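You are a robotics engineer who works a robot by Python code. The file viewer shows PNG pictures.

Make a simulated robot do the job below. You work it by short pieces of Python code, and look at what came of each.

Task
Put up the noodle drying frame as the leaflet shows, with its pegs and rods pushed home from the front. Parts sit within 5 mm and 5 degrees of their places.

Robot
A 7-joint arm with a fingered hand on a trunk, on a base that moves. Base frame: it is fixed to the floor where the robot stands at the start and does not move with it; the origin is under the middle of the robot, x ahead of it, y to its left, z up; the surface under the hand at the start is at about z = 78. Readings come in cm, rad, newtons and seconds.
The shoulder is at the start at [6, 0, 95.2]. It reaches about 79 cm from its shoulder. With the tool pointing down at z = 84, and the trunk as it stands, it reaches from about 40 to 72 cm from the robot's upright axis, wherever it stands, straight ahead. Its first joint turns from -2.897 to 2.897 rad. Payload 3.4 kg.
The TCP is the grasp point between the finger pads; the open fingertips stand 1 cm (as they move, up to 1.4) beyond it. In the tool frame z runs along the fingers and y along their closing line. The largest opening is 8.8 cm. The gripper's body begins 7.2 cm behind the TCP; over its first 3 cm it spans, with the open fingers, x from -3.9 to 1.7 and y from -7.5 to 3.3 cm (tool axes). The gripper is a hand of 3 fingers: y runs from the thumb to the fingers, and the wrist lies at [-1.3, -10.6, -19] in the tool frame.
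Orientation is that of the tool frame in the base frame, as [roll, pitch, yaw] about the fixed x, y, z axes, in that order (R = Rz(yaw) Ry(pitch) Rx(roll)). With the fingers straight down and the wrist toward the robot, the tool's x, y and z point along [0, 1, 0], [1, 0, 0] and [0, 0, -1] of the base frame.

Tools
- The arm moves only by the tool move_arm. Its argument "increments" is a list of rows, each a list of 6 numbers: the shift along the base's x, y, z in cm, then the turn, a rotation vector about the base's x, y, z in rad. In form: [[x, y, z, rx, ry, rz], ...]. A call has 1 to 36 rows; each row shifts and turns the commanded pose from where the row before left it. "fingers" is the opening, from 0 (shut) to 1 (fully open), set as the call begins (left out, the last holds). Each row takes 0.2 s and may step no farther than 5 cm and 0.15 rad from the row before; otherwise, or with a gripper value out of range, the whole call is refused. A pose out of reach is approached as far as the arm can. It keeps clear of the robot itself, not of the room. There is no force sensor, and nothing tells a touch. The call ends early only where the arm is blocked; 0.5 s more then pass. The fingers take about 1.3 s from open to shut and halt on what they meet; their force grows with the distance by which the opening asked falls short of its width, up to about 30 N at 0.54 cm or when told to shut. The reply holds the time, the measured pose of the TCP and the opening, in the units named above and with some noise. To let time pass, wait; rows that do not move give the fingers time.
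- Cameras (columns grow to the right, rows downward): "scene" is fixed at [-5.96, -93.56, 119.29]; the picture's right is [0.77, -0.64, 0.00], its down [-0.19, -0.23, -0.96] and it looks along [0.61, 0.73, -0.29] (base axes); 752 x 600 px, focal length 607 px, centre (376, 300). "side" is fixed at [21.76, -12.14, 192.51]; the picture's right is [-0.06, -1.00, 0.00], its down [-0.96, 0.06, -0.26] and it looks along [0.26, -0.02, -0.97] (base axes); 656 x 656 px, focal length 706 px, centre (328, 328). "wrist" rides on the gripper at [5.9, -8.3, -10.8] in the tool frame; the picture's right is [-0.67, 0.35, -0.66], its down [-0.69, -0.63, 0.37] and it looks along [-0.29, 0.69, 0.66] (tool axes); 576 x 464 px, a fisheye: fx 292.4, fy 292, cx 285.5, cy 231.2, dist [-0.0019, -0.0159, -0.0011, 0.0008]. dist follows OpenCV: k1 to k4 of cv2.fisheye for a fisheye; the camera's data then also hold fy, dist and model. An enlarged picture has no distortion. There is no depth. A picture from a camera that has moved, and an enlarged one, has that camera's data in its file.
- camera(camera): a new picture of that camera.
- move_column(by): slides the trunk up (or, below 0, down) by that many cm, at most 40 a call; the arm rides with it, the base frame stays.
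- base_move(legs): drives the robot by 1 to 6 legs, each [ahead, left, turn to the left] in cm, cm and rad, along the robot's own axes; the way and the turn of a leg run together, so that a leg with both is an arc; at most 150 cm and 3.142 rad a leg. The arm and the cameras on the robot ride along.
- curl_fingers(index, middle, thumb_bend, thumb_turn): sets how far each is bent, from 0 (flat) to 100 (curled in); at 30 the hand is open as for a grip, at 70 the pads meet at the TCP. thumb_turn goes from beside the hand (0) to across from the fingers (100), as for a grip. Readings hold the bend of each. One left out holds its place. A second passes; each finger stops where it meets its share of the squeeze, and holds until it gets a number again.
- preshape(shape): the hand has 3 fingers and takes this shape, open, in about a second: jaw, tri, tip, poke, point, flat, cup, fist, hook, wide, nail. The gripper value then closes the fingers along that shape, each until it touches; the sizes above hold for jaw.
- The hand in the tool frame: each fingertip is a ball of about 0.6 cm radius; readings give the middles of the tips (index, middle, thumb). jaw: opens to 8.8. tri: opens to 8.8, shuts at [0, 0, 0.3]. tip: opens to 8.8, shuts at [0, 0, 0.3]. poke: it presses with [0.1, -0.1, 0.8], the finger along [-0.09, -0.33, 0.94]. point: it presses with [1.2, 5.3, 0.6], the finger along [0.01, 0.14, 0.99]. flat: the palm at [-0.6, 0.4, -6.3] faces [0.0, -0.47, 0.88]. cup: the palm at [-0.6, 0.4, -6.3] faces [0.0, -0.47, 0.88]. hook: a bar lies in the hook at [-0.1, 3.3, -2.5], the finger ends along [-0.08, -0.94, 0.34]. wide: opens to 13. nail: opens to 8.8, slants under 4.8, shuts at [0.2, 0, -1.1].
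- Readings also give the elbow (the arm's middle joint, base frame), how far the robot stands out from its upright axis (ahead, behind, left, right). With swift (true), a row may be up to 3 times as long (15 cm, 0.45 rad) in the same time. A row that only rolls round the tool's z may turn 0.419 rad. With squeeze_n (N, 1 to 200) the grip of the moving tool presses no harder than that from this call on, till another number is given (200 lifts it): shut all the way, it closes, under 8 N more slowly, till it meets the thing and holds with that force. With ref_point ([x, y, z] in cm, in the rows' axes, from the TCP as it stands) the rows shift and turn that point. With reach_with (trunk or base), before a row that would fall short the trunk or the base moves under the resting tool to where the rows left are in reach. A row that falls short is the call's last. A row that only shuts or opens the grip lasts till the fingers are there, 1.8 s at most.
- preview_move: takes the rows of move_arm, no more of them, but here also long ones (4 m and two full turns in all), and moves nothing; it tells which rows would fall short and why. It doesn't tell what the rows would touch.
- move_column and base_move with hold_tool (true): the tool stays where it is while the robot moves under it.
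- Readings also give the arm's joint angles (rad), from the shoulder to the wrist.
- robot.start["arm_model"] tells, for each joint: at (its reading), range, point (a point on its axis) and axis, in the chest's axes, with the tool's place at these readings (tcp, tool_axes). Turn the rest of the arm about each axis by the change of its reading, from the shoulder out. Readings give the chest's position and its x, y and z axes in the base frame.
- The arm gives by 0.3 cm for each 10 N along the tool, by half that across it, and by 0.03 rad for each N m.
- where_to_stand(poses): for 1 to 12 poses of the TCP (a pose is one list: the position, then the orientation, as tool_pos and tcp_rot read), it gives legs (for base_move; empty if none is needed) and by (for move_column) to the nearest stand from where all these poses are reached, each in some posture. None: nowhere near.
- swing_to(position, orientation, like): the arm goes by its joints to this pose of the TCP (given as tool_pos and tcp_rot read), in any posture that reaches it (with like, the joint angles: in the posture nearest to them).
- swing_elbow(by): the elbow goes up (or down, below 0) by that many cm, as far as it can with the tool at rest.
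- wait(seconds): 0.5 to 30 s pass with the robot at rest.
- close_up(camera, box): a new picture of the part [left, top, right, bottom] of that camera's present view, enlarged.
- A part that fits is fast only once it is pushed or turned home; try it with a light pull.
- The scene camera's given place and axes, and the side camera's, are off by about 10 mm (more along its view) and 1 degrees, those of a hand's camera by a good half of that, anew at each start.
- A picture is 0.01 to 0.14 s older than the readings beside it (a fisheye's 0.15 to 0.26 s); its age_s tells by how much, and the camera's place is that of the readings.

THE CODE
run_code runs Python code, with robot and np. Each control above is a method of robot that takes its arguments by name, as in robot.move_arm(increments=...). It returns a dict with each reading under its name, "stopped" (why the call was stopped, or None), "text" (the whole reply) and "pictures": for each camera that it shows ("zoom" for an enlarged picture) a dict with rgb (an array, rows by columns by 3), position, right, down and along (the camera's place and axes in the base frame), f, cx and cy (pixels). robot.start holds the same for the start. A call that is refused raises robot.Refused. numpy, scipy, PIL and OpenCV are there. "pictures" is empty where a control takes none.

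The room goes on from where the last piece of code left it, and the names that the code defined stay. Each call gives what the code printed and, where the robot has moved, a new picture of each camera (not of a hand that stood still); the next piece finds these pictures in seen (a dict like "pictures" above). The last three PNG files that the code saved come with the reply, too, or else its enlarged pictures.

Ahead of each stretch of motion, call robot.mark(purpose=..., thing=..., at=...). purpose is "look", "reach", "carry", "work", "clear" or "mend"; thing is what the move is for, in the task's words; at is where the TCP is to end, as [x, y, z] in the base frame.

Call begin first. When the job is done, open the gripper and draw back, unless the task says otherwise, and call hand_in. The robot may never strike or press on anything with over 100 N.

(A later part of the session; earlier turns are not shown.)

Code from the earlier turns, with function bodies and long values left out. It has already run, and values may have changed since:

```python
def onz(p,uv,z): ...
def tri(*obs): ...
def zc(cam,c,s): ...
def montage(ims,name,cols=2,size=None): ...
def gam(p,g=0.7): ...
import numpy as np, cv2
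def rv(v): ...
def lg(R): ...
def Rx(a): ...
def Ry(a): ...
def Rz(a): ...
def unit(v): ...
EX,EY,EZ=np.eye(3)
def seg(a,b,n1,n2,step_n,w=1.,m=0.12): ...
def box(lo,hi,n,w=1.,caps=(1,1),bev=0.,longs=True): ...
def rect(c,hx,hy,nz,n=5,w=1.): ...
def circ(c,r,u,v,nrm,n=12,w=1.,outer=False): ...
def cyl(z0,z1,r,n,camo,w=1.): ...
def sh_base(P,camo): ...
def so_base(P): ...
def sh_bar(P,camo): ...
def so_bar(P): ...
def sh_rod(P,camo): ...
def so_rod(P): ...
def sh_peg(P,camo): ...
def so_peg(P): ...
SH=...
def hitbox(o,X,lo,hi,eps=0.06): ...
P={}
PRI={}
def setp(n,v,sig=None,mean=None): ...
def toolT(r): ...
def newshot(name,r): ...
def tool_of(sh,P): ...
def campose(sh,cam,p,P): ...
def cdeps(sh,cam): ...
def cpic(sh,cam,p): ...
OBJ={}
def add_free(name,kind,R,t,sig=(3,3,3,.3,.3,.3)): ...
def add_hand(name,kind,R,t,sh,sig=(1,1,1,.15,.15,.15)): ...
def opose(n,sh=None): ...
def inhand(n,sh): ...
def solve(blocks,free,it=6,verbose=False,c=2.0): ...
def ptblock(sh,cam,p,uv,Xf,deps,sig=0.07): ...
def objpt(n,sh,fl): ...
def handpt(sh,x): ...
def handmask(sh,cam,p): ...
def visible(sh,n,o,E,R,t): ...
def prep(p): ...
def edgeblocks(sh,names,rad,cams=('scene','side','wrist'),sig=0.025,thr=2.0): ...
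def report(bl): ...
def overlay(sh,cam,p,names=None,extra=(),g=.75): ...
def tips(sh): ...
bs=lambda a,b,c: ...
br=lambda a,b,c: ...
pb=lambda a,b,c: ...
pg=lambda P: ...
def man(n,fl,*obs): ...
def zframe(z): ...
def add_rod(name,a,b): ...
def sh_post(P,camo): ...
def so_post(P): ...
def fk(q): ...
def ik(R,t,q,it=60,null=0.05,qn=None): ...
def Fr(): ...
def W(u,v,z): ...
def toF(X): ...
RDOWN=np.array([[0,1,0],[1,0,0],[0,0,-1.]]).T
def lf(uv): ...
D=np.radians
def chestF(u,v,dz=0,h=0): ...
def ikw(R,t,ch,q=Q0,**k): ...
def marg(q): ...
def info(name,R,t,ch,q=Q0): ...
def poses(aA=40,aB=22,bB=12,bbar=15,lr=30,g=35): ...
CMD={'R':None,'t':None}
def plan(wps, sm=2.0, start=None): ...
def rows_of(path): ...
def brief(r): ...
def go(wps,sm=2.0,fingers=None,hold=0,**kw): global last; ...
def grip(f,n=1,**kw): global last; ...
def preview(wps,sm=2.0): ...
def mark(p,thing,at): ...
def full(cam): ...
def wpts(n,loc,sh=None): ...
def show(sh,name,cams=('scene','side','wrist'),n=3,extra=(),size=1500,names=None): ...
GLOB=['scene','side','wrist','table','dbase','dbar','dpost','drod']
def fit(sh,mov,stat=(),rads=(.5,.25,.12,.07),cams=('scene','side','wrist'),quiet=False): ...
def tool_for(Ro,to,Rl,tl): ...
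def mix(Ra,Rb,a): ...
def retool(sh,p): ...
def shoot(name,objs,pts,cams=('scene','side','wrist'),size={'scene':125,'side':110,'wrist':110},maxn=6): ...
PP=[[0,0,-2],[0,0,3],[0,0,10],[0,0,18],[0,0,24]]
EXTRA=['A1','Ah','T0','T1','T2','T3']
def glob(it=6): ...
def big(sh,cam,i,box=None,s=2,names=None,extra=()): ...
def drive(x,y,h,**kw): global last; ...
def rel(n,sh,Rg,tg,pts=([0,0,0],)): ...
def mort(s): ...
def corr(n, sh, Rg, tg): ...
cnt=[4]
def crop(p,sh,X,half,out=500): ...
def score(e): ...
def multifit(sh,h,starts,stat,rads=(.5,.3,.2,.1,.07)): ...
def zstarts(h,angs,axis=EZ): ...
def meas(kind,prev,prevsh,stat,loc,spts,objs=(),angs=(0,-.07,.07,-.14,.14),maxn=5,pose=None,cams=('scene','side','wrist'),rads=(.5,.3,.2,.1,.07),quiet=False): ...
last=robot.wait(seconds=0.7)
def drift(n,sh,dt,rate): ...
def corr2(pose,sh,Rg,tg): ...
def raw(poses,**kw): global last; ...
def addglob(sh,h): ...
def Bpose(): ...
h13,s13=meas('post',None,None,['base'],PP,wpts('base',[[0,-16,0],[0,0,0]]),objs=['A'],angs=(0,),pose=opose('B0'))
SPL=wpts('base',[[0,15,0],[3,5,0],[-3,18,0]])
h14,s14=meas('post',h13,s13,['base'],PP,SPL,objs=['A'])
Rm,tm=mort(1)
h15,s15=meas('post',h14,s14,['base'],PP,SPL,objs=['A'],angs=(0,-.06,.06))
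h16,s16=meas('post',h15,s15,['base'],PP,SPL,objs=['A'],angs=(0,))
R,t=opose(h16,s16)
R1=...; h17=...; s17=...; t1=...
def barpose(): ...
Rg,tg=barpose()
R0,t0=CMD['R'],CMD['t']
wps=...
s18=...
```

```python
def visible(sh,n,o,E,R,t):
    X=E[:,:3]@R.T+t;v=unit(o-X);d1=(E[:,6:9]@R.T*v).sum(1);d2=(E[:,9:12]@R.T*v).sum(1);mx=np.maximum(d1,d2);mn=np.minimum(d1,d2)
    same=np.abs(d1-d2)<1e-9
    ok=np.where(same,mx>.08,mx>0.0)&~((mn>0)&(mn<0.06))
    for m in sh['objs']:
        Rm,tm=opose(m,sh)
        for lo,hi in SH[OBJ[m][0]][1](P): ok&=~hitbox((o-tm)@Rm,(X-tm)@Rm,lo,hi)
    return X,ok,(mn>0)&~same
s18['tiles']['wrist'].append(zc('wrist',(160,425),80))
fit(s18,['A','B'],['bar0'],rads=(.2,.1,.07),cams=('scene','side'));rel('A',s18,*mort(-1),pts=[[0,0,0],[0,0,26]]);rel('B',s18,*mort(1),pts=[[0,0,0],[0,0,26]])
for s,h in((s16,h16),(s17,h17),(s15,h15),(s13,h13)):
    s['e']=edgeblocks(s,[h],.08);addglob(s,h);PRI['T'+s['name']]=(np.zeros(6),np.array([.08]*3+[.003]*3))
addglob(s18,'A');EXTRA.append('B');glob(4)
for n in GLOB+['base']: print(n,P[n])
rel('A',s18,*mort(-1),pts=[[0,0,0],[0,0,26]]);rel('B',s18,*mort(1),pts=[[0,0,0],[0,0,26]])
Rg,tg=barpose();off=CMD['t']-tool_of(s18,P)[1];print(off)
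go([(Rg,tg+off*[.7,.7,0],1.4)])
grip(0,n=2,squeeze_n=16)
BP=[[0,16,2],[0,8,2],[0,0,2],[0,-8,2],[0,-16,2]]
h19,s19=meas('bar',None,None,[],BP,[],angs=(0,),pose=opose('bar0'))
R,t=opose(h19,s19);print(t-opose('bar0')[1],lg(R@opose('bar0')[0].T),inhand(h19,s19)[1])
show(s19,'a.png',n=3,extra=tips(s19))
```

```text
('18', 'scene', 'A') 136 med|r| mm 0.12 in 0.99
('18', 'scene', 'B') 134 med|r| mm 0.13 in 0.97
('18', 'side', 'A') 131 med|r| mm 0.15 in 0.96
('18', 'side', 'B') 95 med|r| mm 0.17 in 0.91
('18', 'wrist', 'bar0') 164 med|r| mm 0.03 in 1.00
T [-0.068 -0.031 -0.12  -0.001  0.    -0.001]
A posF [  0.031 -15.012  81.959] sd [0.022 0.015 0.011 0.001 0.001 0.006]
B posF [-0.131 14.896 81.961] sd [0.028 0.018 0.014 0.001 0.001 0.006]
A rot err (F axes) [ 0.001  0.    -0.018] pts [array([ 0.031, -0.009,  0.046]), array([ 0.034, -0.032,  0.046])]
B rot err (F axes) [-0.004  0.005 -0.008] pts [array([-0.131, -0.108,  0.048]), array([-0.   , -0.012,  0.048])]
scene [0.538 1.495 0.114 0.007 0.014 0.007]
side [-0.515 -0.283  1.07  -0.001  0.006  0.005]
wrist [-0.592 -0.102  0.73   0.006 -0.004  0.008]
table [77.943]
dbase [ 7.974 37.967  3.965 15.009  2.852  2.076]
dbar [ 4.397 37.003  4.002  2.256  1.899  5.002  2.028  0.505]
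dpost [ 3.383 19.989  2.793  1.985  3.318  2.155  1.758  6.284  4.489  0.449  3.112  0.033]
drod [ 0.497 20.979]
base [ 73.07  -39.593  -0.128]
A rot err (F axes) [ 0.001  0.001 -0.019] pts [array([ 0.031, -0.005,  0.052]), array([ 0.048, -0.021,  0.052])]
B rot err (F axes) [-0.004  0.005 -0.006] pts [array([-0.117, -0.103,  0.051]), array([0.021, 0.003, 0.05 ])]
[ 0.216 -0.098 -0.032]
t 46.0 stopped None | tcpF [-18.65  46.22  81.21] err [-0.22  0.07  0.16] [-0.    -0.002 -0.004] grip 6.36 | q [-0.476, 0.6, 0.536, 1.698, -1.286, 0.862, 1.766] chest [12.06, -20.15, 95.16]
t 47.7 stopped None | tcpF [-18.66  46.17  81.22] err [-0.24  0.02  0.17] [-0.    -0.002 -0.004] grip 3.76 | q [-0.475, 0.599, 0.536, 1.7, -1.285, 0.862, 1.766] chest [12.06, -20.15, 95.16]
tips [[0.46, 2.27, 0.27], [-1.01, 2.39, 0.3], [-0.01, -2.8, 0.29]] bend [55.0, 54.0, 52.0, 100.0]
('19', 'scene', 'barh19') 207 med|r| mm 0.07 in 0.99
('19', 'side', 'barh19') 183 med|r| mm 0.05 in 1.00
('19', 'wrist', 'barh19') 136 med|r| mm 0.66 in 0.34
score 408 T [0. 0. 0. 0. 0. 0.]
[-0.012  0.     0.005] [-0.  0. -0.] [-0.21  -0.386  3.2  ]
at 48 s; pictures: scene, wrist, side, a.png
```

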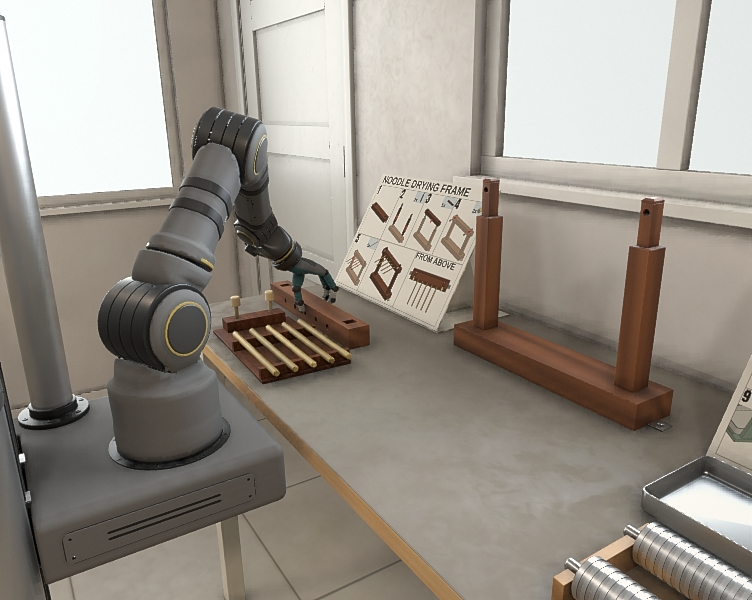

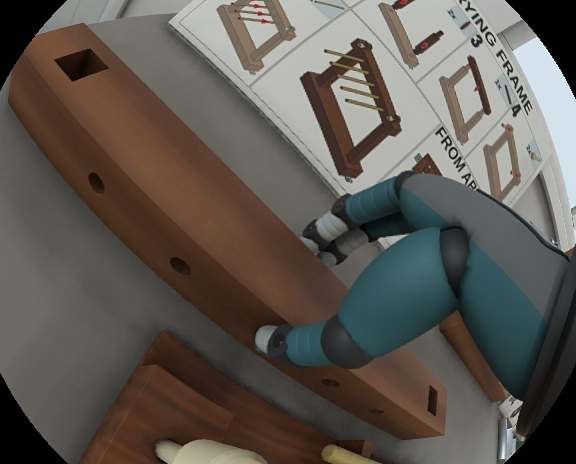

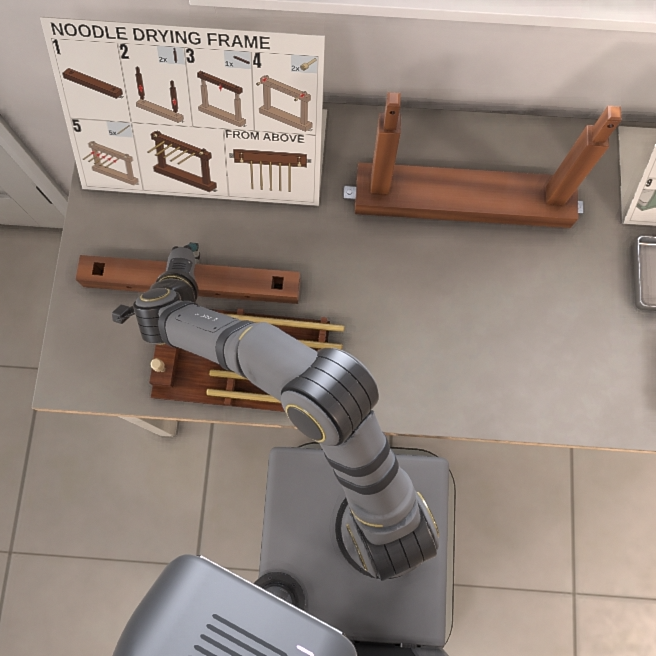

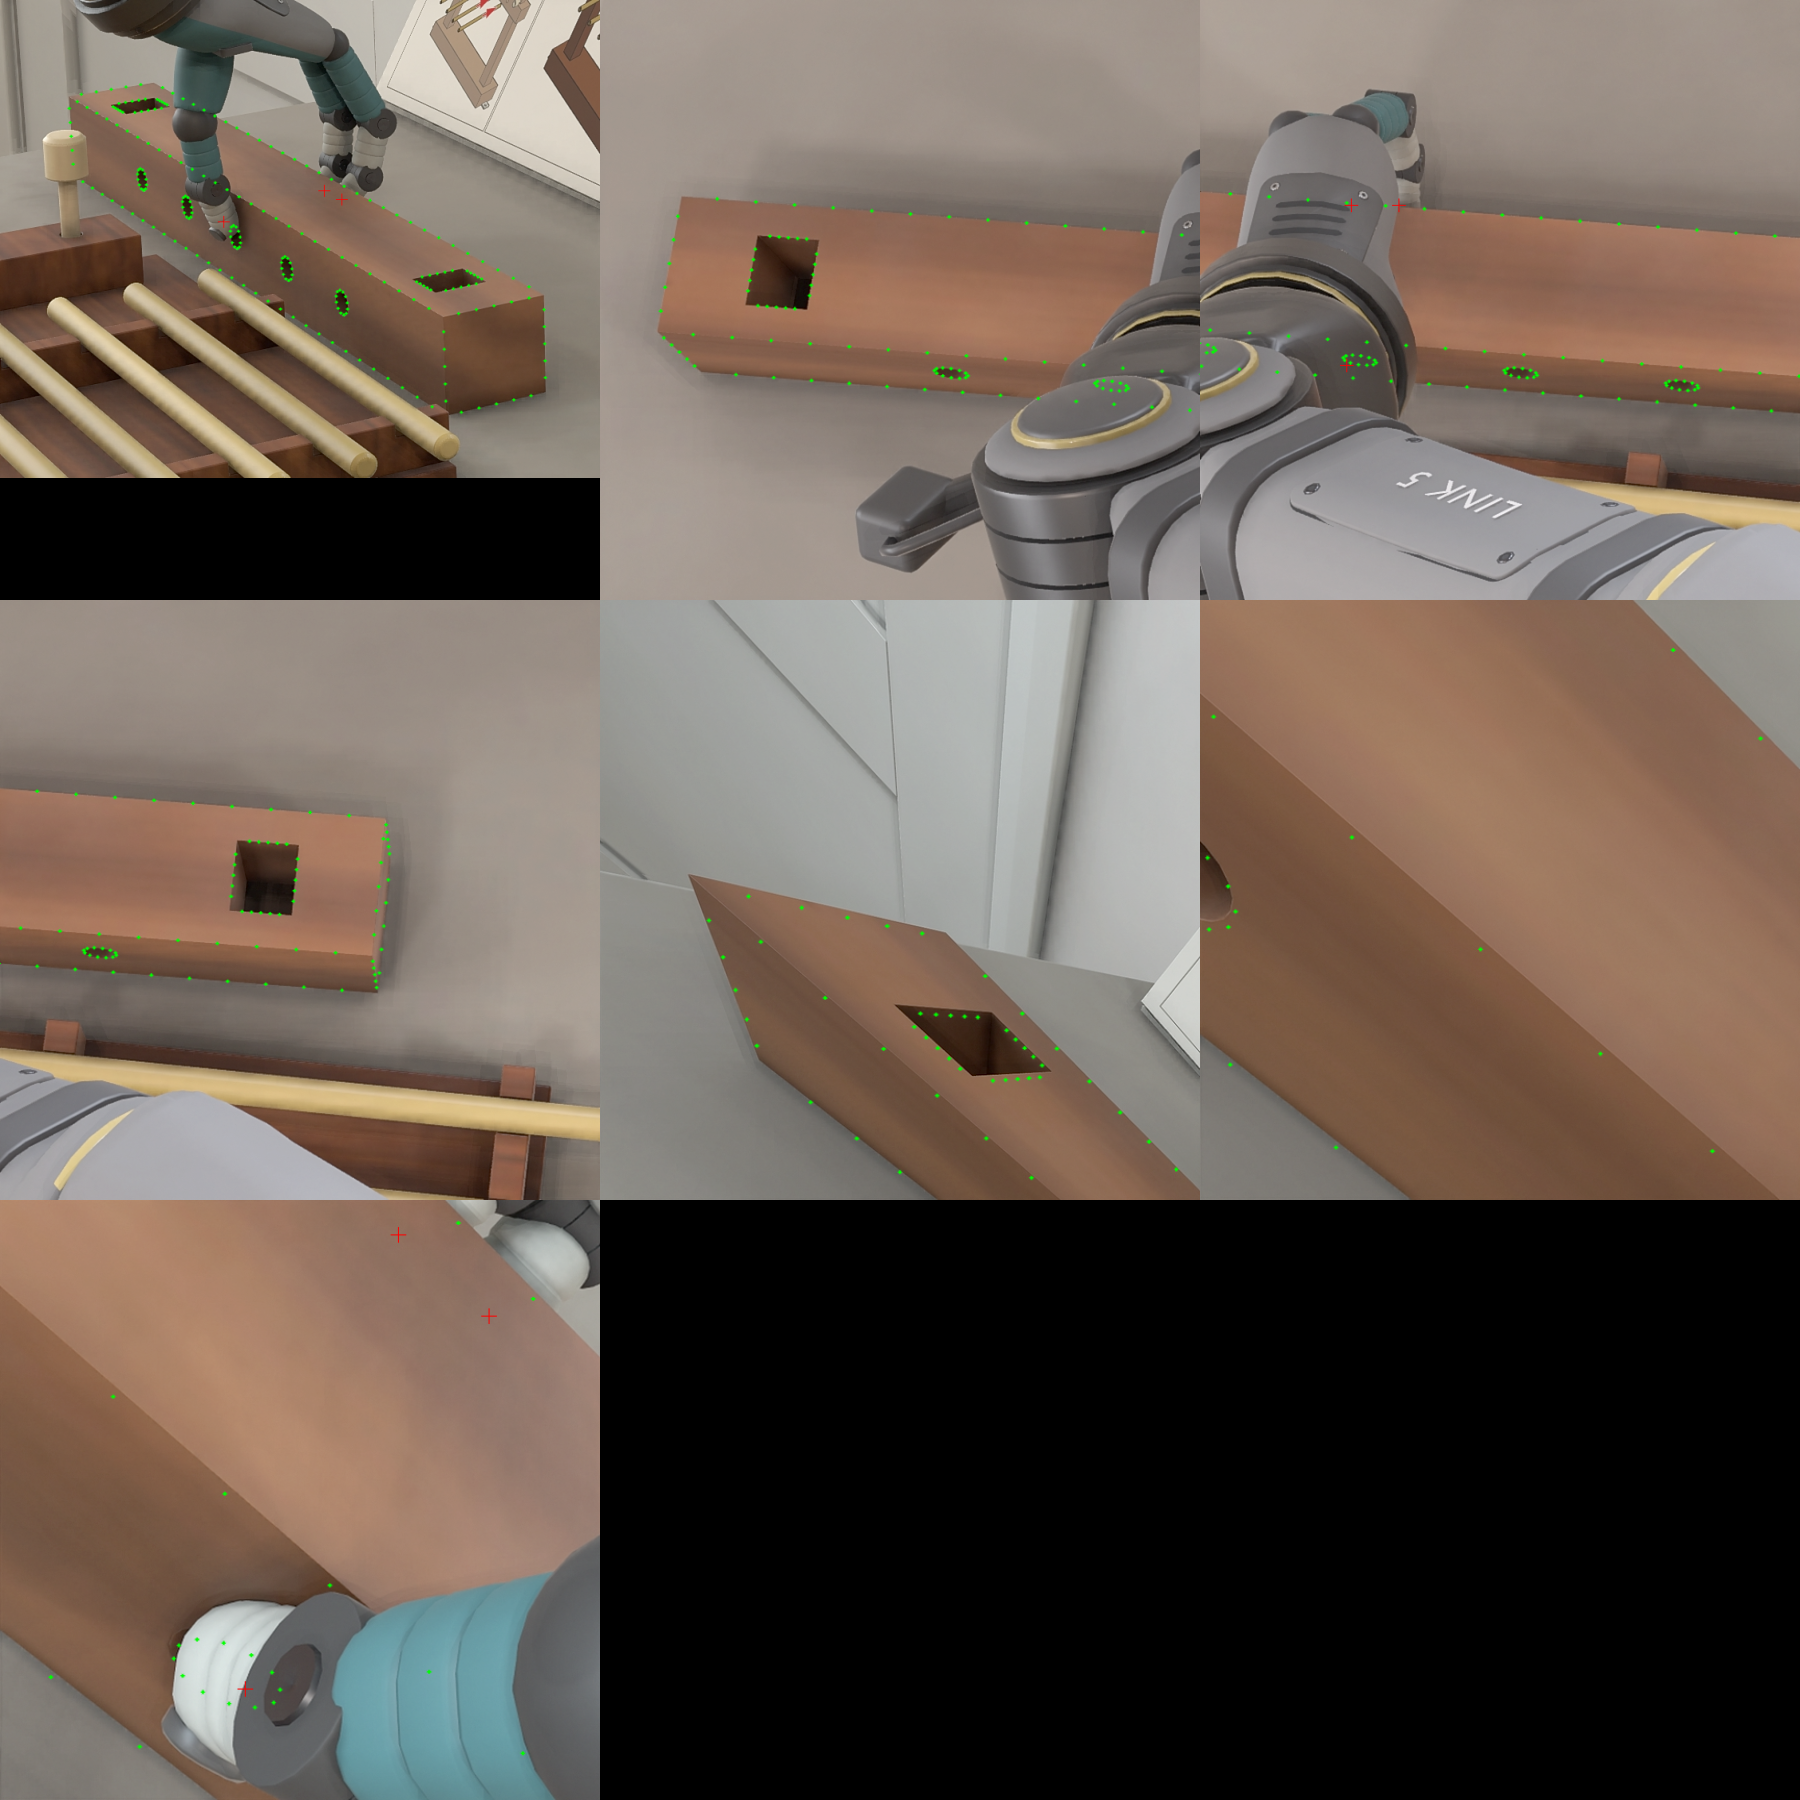

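```python
def multifit(sh,h,starts,stat,rads=(.5,.3,.2,.1,.07)):
    n='T'+sh['name'];P[n]=np.zeros(6);pri=PRI[n];PRI[n]=(np.zeros(6),np.array([.15]*3+[.004]*3));es=[]
    if stat and sh['tiles']['wrist']:
        for rad in(.4,.2,.08): es=edgeblocks(sh,stat,rad,cams=('wrist',));solve(es,[n],c=rad/.04)
    best=None;T0_=P[n].copy()
    for p0 in starts:
        P[h]=np.array(p0,float);P[n]=T0_.copy()
        for rad in rads:
            e=edgeblocks(sh,[h],rad);solve(e+es,[h]+([n] if rad<.35 else []),c=rad/.04,it=4)
        s=score(e)
        if best is None or s>best[0]: best=(s,P[h].copy(),P[n].copy(),e)
    P[h],P[n]=best[1],best[2];PRI[n]=pri;sh['e']=best[3];sh['es']=es;return best[0]
multifit(s19,h19,[P[h19].copy()],[]);report(s19['e']);print(inhand(h19,s19)[1])
def column(by):
    global last
    z=last['chest position'][2];last=robot.move_column(by=by);CMD['t']=CMD['t']+[0,0,by];brief(last)
mark('carry','top bar',W(0,0,105.1))
column(12);print(last['fingertips'],last['bend'])
h20,s20=meas('bar',h19,s19,[],BP,[],angs=(0,-.06,.06))
R,t=opose(h20,s20);print(toF(t),lg(Fr()[0].T@R))
show(s20,'a.png',n=2,extra=tips(s20))
```

```text
('19', 'scene', 'barh19') 208 med|r| mm 0.07 in 0.99
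('19', 'side', 'barh19') 183 med|r| mm 0.04 in 1.00
('19', 'wrist', 'barh19') 145 med|r| mm 0.02 in 0.98
[-0.12  -0.355  3.137]
t 49.6 stopped None | tcpF [-18.53  46.29  93.09] err [-0.1   0.12  0.04] [-0.    -0.002 -0.002] grip 3.6 | q [-0.478, 0.599, 0.532, 1.702, -1.286, 0.859, 1.77] chest [12.07, -20.28, 107.24]
[[0.46, 2.27, 0.27], [-1.01, 2.39, 0.3], [-0.01, -2.8, 0.29]] [54.0, 54.0, 55.0, 100.0]
('20', 'scene', 'barh20') 212 med|r| mm 0.06 in 0.99
('20', 'side', 'barh20') 193 med|r| mm 0.04 in 0.98
('20', 'wrist', 'barh20') 150 med|r| mm 0.02 in 0.99
score 537 T [ 0.014 -0.034 -0.015  0.001 -0.    -0.001]
in-hand change [-0.057  0.011  0.044] [-0.005 -0.015 -0.003]
[-18.704  46.098  89.857] [-0.012 -0.006 -0.01 ]
at 50 s; pictures: scene, wrist, side, a.png
```

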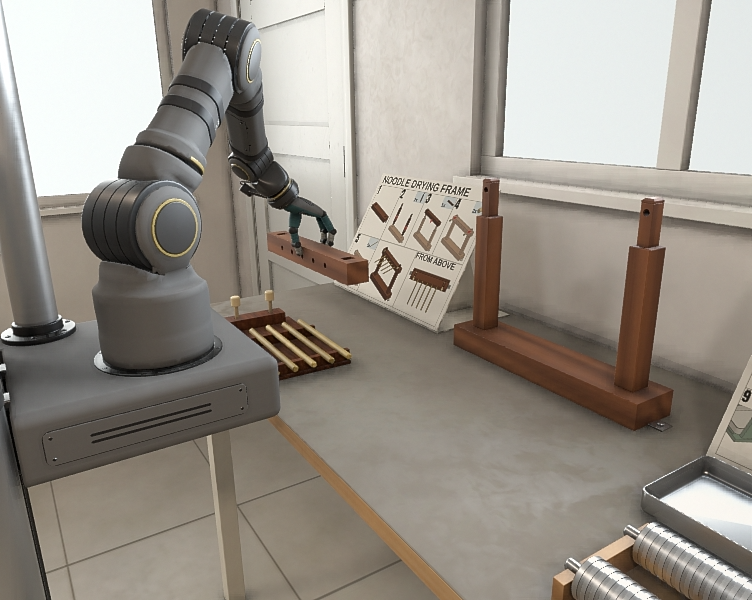

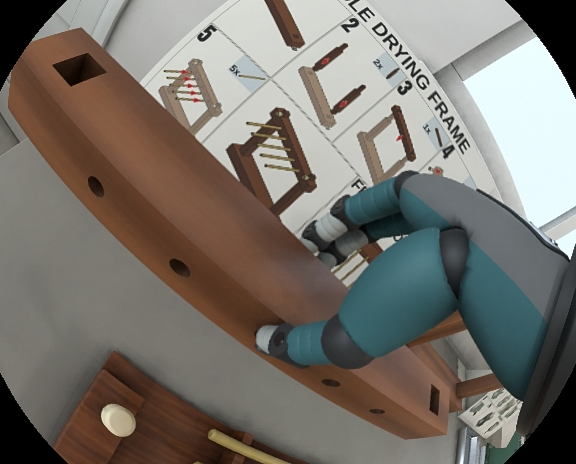

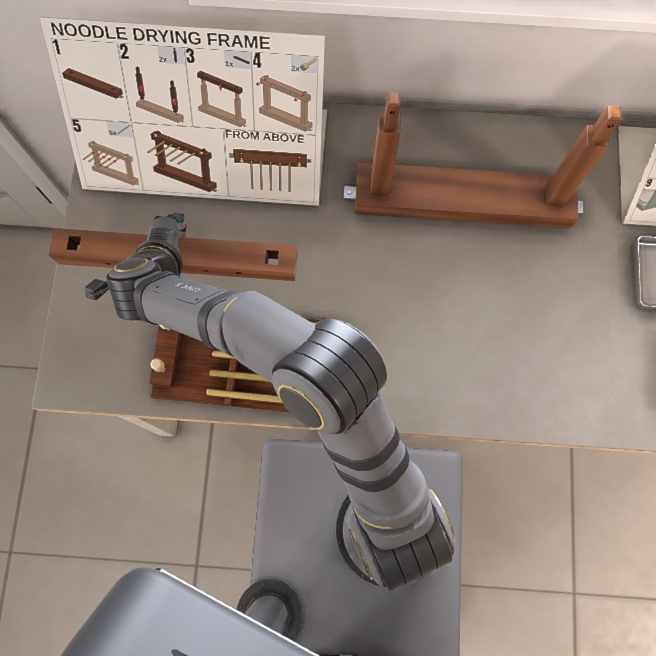

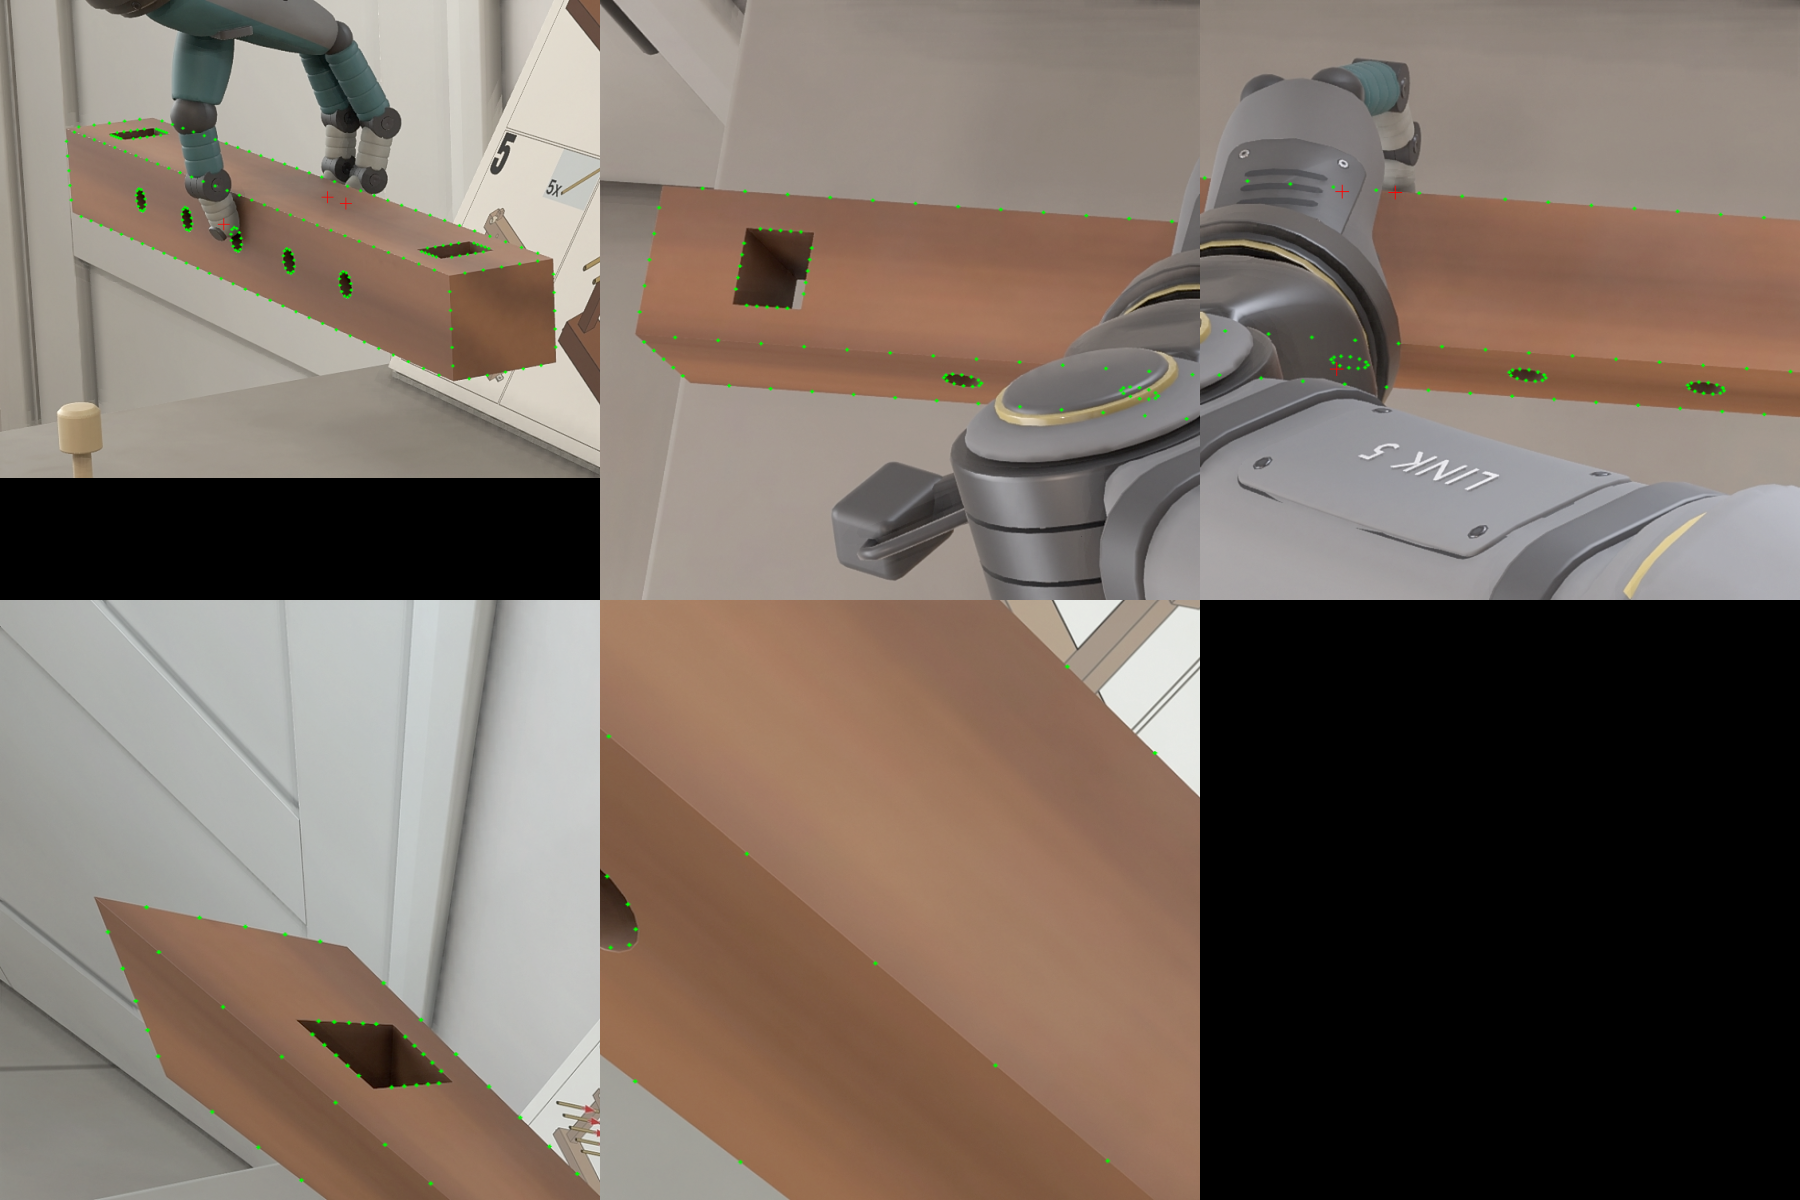

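```python
s20['tiles']['wrist']+= [zc('wrist',(120,420),70),zc('wrist',(200,440),70)]
s20['tiles']['scene']+=[zc('scene',(252,305),100)]
addglob(s20,h20)
def bargoal(dz=0):
    RA,tA=opose('A');RB,tB=opose('B');a=tA+RA@[0,0,25];b=tB+RB@[0,0,25];y=unit((b-a)*[1,1,0]);R=np.c_[np.cross(y,EZ),y,EZ]
    return R,np.r_[((a+b)/2)[:2],(tA[2]+tB[2])/2+P['dpost'][1]+dz]
Rb,tb=bargoal();print(toF(tb))
R2,t2=corr(h20,s20,*bargoal(6.3+1.2));R0,t0=CMD['R'],CMD['t']
wps=[(mix(R0,R2,.6),W(-12,14,t2[2]+1),3.6,.1),(R2,W(-1.5,1,t2[2]+1.3),3,.1),(R2,t2,1,.1)]
preview(wps+[(R2,t2-[0,0,8],2)])
go(wps,sm=3,hold=1);print(last['fingertips'],last['bend'])
SPT=wpts('A',[[0,0,24]])+wpts('B',[[0,0,24]])
BP=[[0,15,0],[0,8,2],[0,0,2],[0,-8,2],[0,-15,0]]
h21,s21=meas('bar',h20,s20,['A','B','base'],BP,SPT+wpts('B',[[0,0,14]]),angs=(0,-.06,.06),maxn=7)
rel(h21,s21,*bargoal(6.3),pts=[[0,15,0],[0,-15,0]])
show(s21,'a.png',n=3,extra=tips(s21))
```

```text
[  0.031  -0.011 101.949]
25 rows
every row is in reach
fingertips at the last pose, as now bent (base frame): [[75.7, -39.4, 104.7], [75.6, -40.9, 104.6], [70.6, -39.2, 104.3]]
t 55.3 stopped None | tcpF [  0.28   0.02 112.65] err [-0.05 -0.    0.  ] [-0.006  0.001 -0.004] grip 3.59 | q [0.361, 0.527, 0.138, 1.059, 0.134, 0.873, -0.305] chest [12.26, -20.31, 107.09]
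[[0.46, 2.27, 0.27], [-0.96, 2.37, 0.39], [-0.01, -2.8, 0.29]] [54.0, 54.0, 55.0, 100.0]
('21', 'scene', 'barh21') 192 med|r| mm 0.07 in 1.00
('21', 'side', 'barh21') 138 med|r| mm 0.06 in 0.97
('21', 'wrist', 'barh21') 150 med|r| mm 0.04 in 1.00
('21', 'wrist', 'A') 46 med|r| mm 0.16 in 0.93
('21', 'wrist', 'B') 109 med|r| mm 0.16 in 0.94
('21', 'wrist', 'base') 29 med|r| mm 0.15 in 1.00
score 468 T [ 0.047 -0.03  -0.017 -0.001 -0.002 -0.002]
in-hand change [0.112 0.015 0.046] [-0.008  0.02   0.005]
barh21 rot err (F axes) [ 0.013 -0.005 -0.006] pts [array([ 0.297, -0.031,  1.379]), array([ 0.114, -0.028,  0.997])]
at 55 s; pictures: scene, wrist, side, a.png
```

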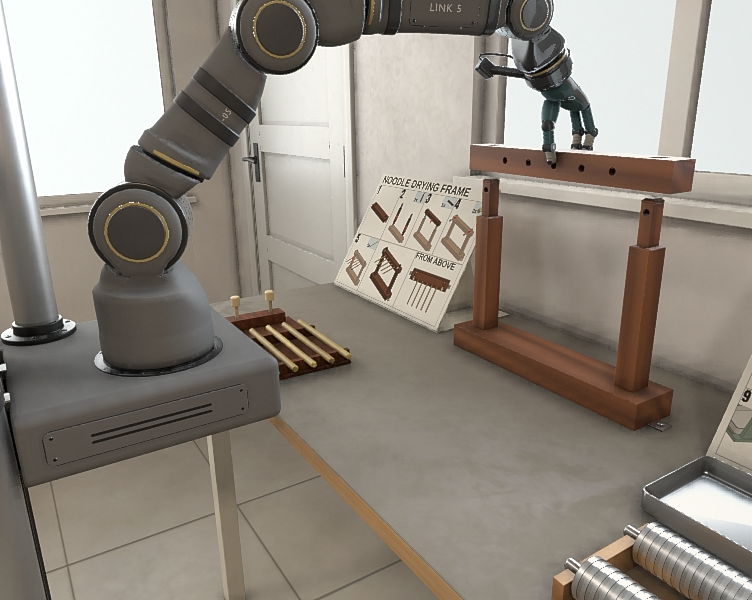

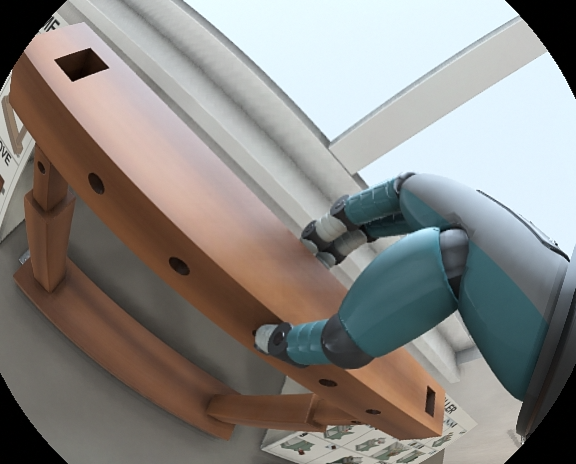

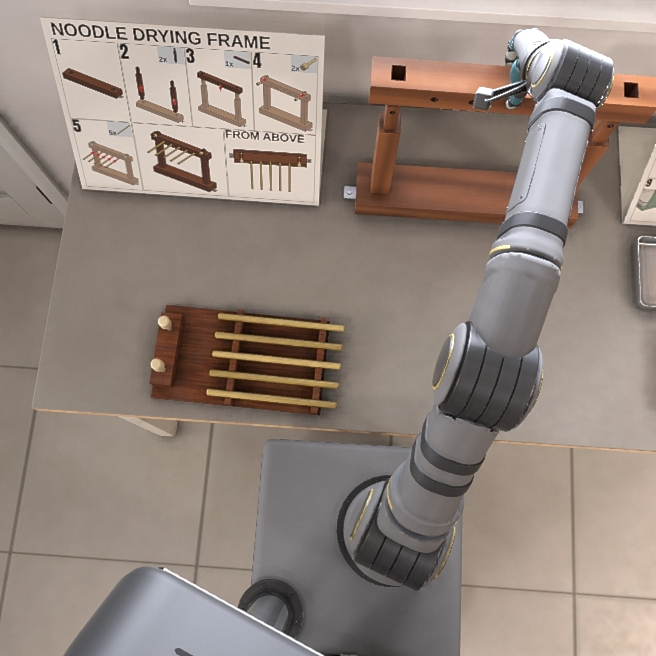

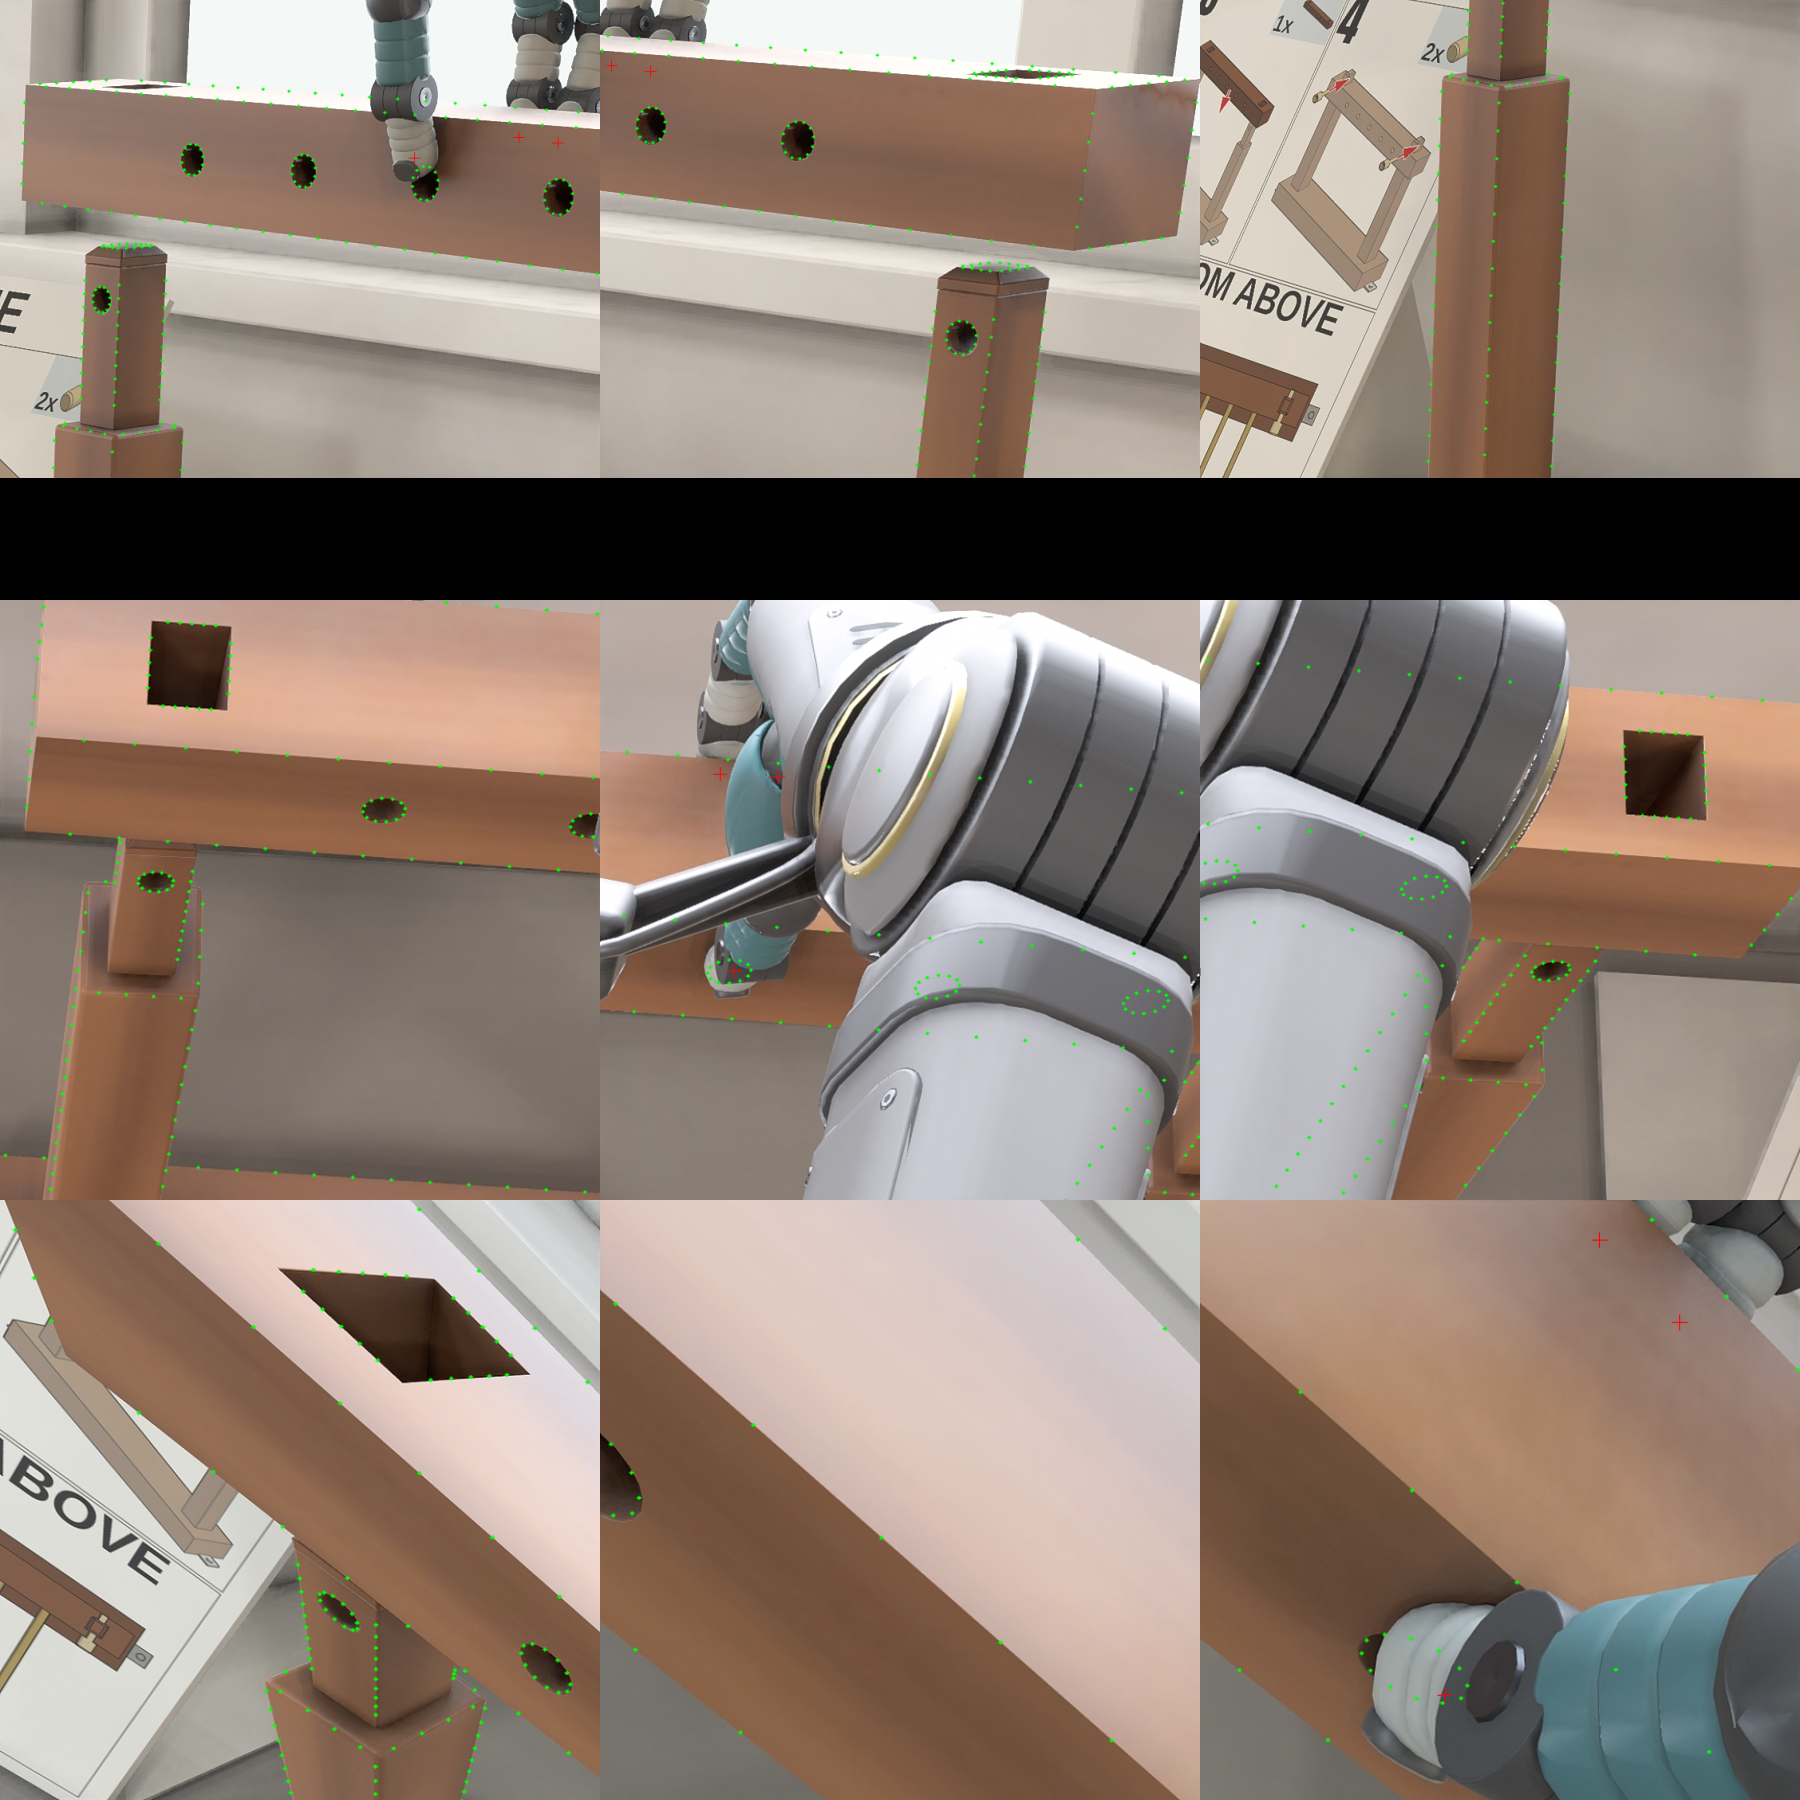

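```python
add_free('B','post',mort(1)[0],mort(1)[1]+[0,0,.05])
for rad in(.08,.06,.06):
    e=edgeblocks(s18,['B'],rad,cams=('scene','side'))+edgeblocks(s21,['B'],rad);solve(e,['B'],c=rad/.04)
report(e);rel('B',s18,*mort(1),pts=[[0,0,0],[0,0,26]])
s18['e']=edgeblocks(s18,['A','B'],.07,cams=('scene','side'));addglob(s18,'A')
R1,t1=corr(h21,s21,*bargoal(6.3+.3))
go([(R1,t1,.5,.02)],sm=1,hold=1)
h22,s22=meas('bar',h21,s21,['A','B','base'],BP,SPT+wpts('B',[[0,0,14]]),angs=(0,),maxn=7)
rel(h22,s22,*bargoal(6.3),pts=[[0,15,0],[0,-15,0]])
show(s22,'a.png',n=2,extra=tips(s22))
```

```text
('18', 'scene', 'B') 136 med|r| mm 0.09 in 0.96
('18', 'side', 'B') 89 med|r| mm 0.27 in 0.83
('21', 'scene', 'B') 108 med|r| mm 0.09 in 0.98
('21', 'side', 'B') 55 med|r| mm 0.18 in 0.85
('21', 'wrist', 'B') 112 med|r| mm 0.10 in 0.99
B rot err (F axes) [ 0.002  0.001 -0.005] pts [array([-0.01 ,  0.026,  0.052]), array([ 0.008, -0.012,  0.052])]
t 56.3 stopped None | tcpF [  0.15   0.17 112.  ] err [0.02 0.08 0.24] [-0.001 -0.    -0.002] grip 3.57 | q [0.361, 0.52, 0.141, 1.093, 0.134, 0.85, -0.319] chest [12.26, -20.31, 107.09]
('22', 'scene', 'barh22') 193 med|r| mm 0.08 in 0.99
('22', 'side', 'barh22') 146 med|r| mm 0.04 in 0.98
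('22', 'wrist', 'barh22') 154 med|r| mm 0.07 in 1.00
('22', 'wrist', 'A') 26 med|r| mm 0.23 in 0.88
('22', 'wrist', 'B') 96 med|r| mm 0.33 in 0.68
('22', 'wrist', 'base') 26 med|r| mm 0.98 in 0.38
score 476 T [ 0.038 -0.019 -0.018 -0.007  0.001 -0.   ]
in-hand change [0.032 0.006 0.01 ] [-0.004  0.009  0.016]
barh22 rot err (F axes) [ 0.009 -0.003 -0.011] pts [array([0.162, 0.086, 0.575]), array([-0.17 ,  0.088,  0.3  ])]
at 56 s; pictures: scene, wrist, side, a.png
```

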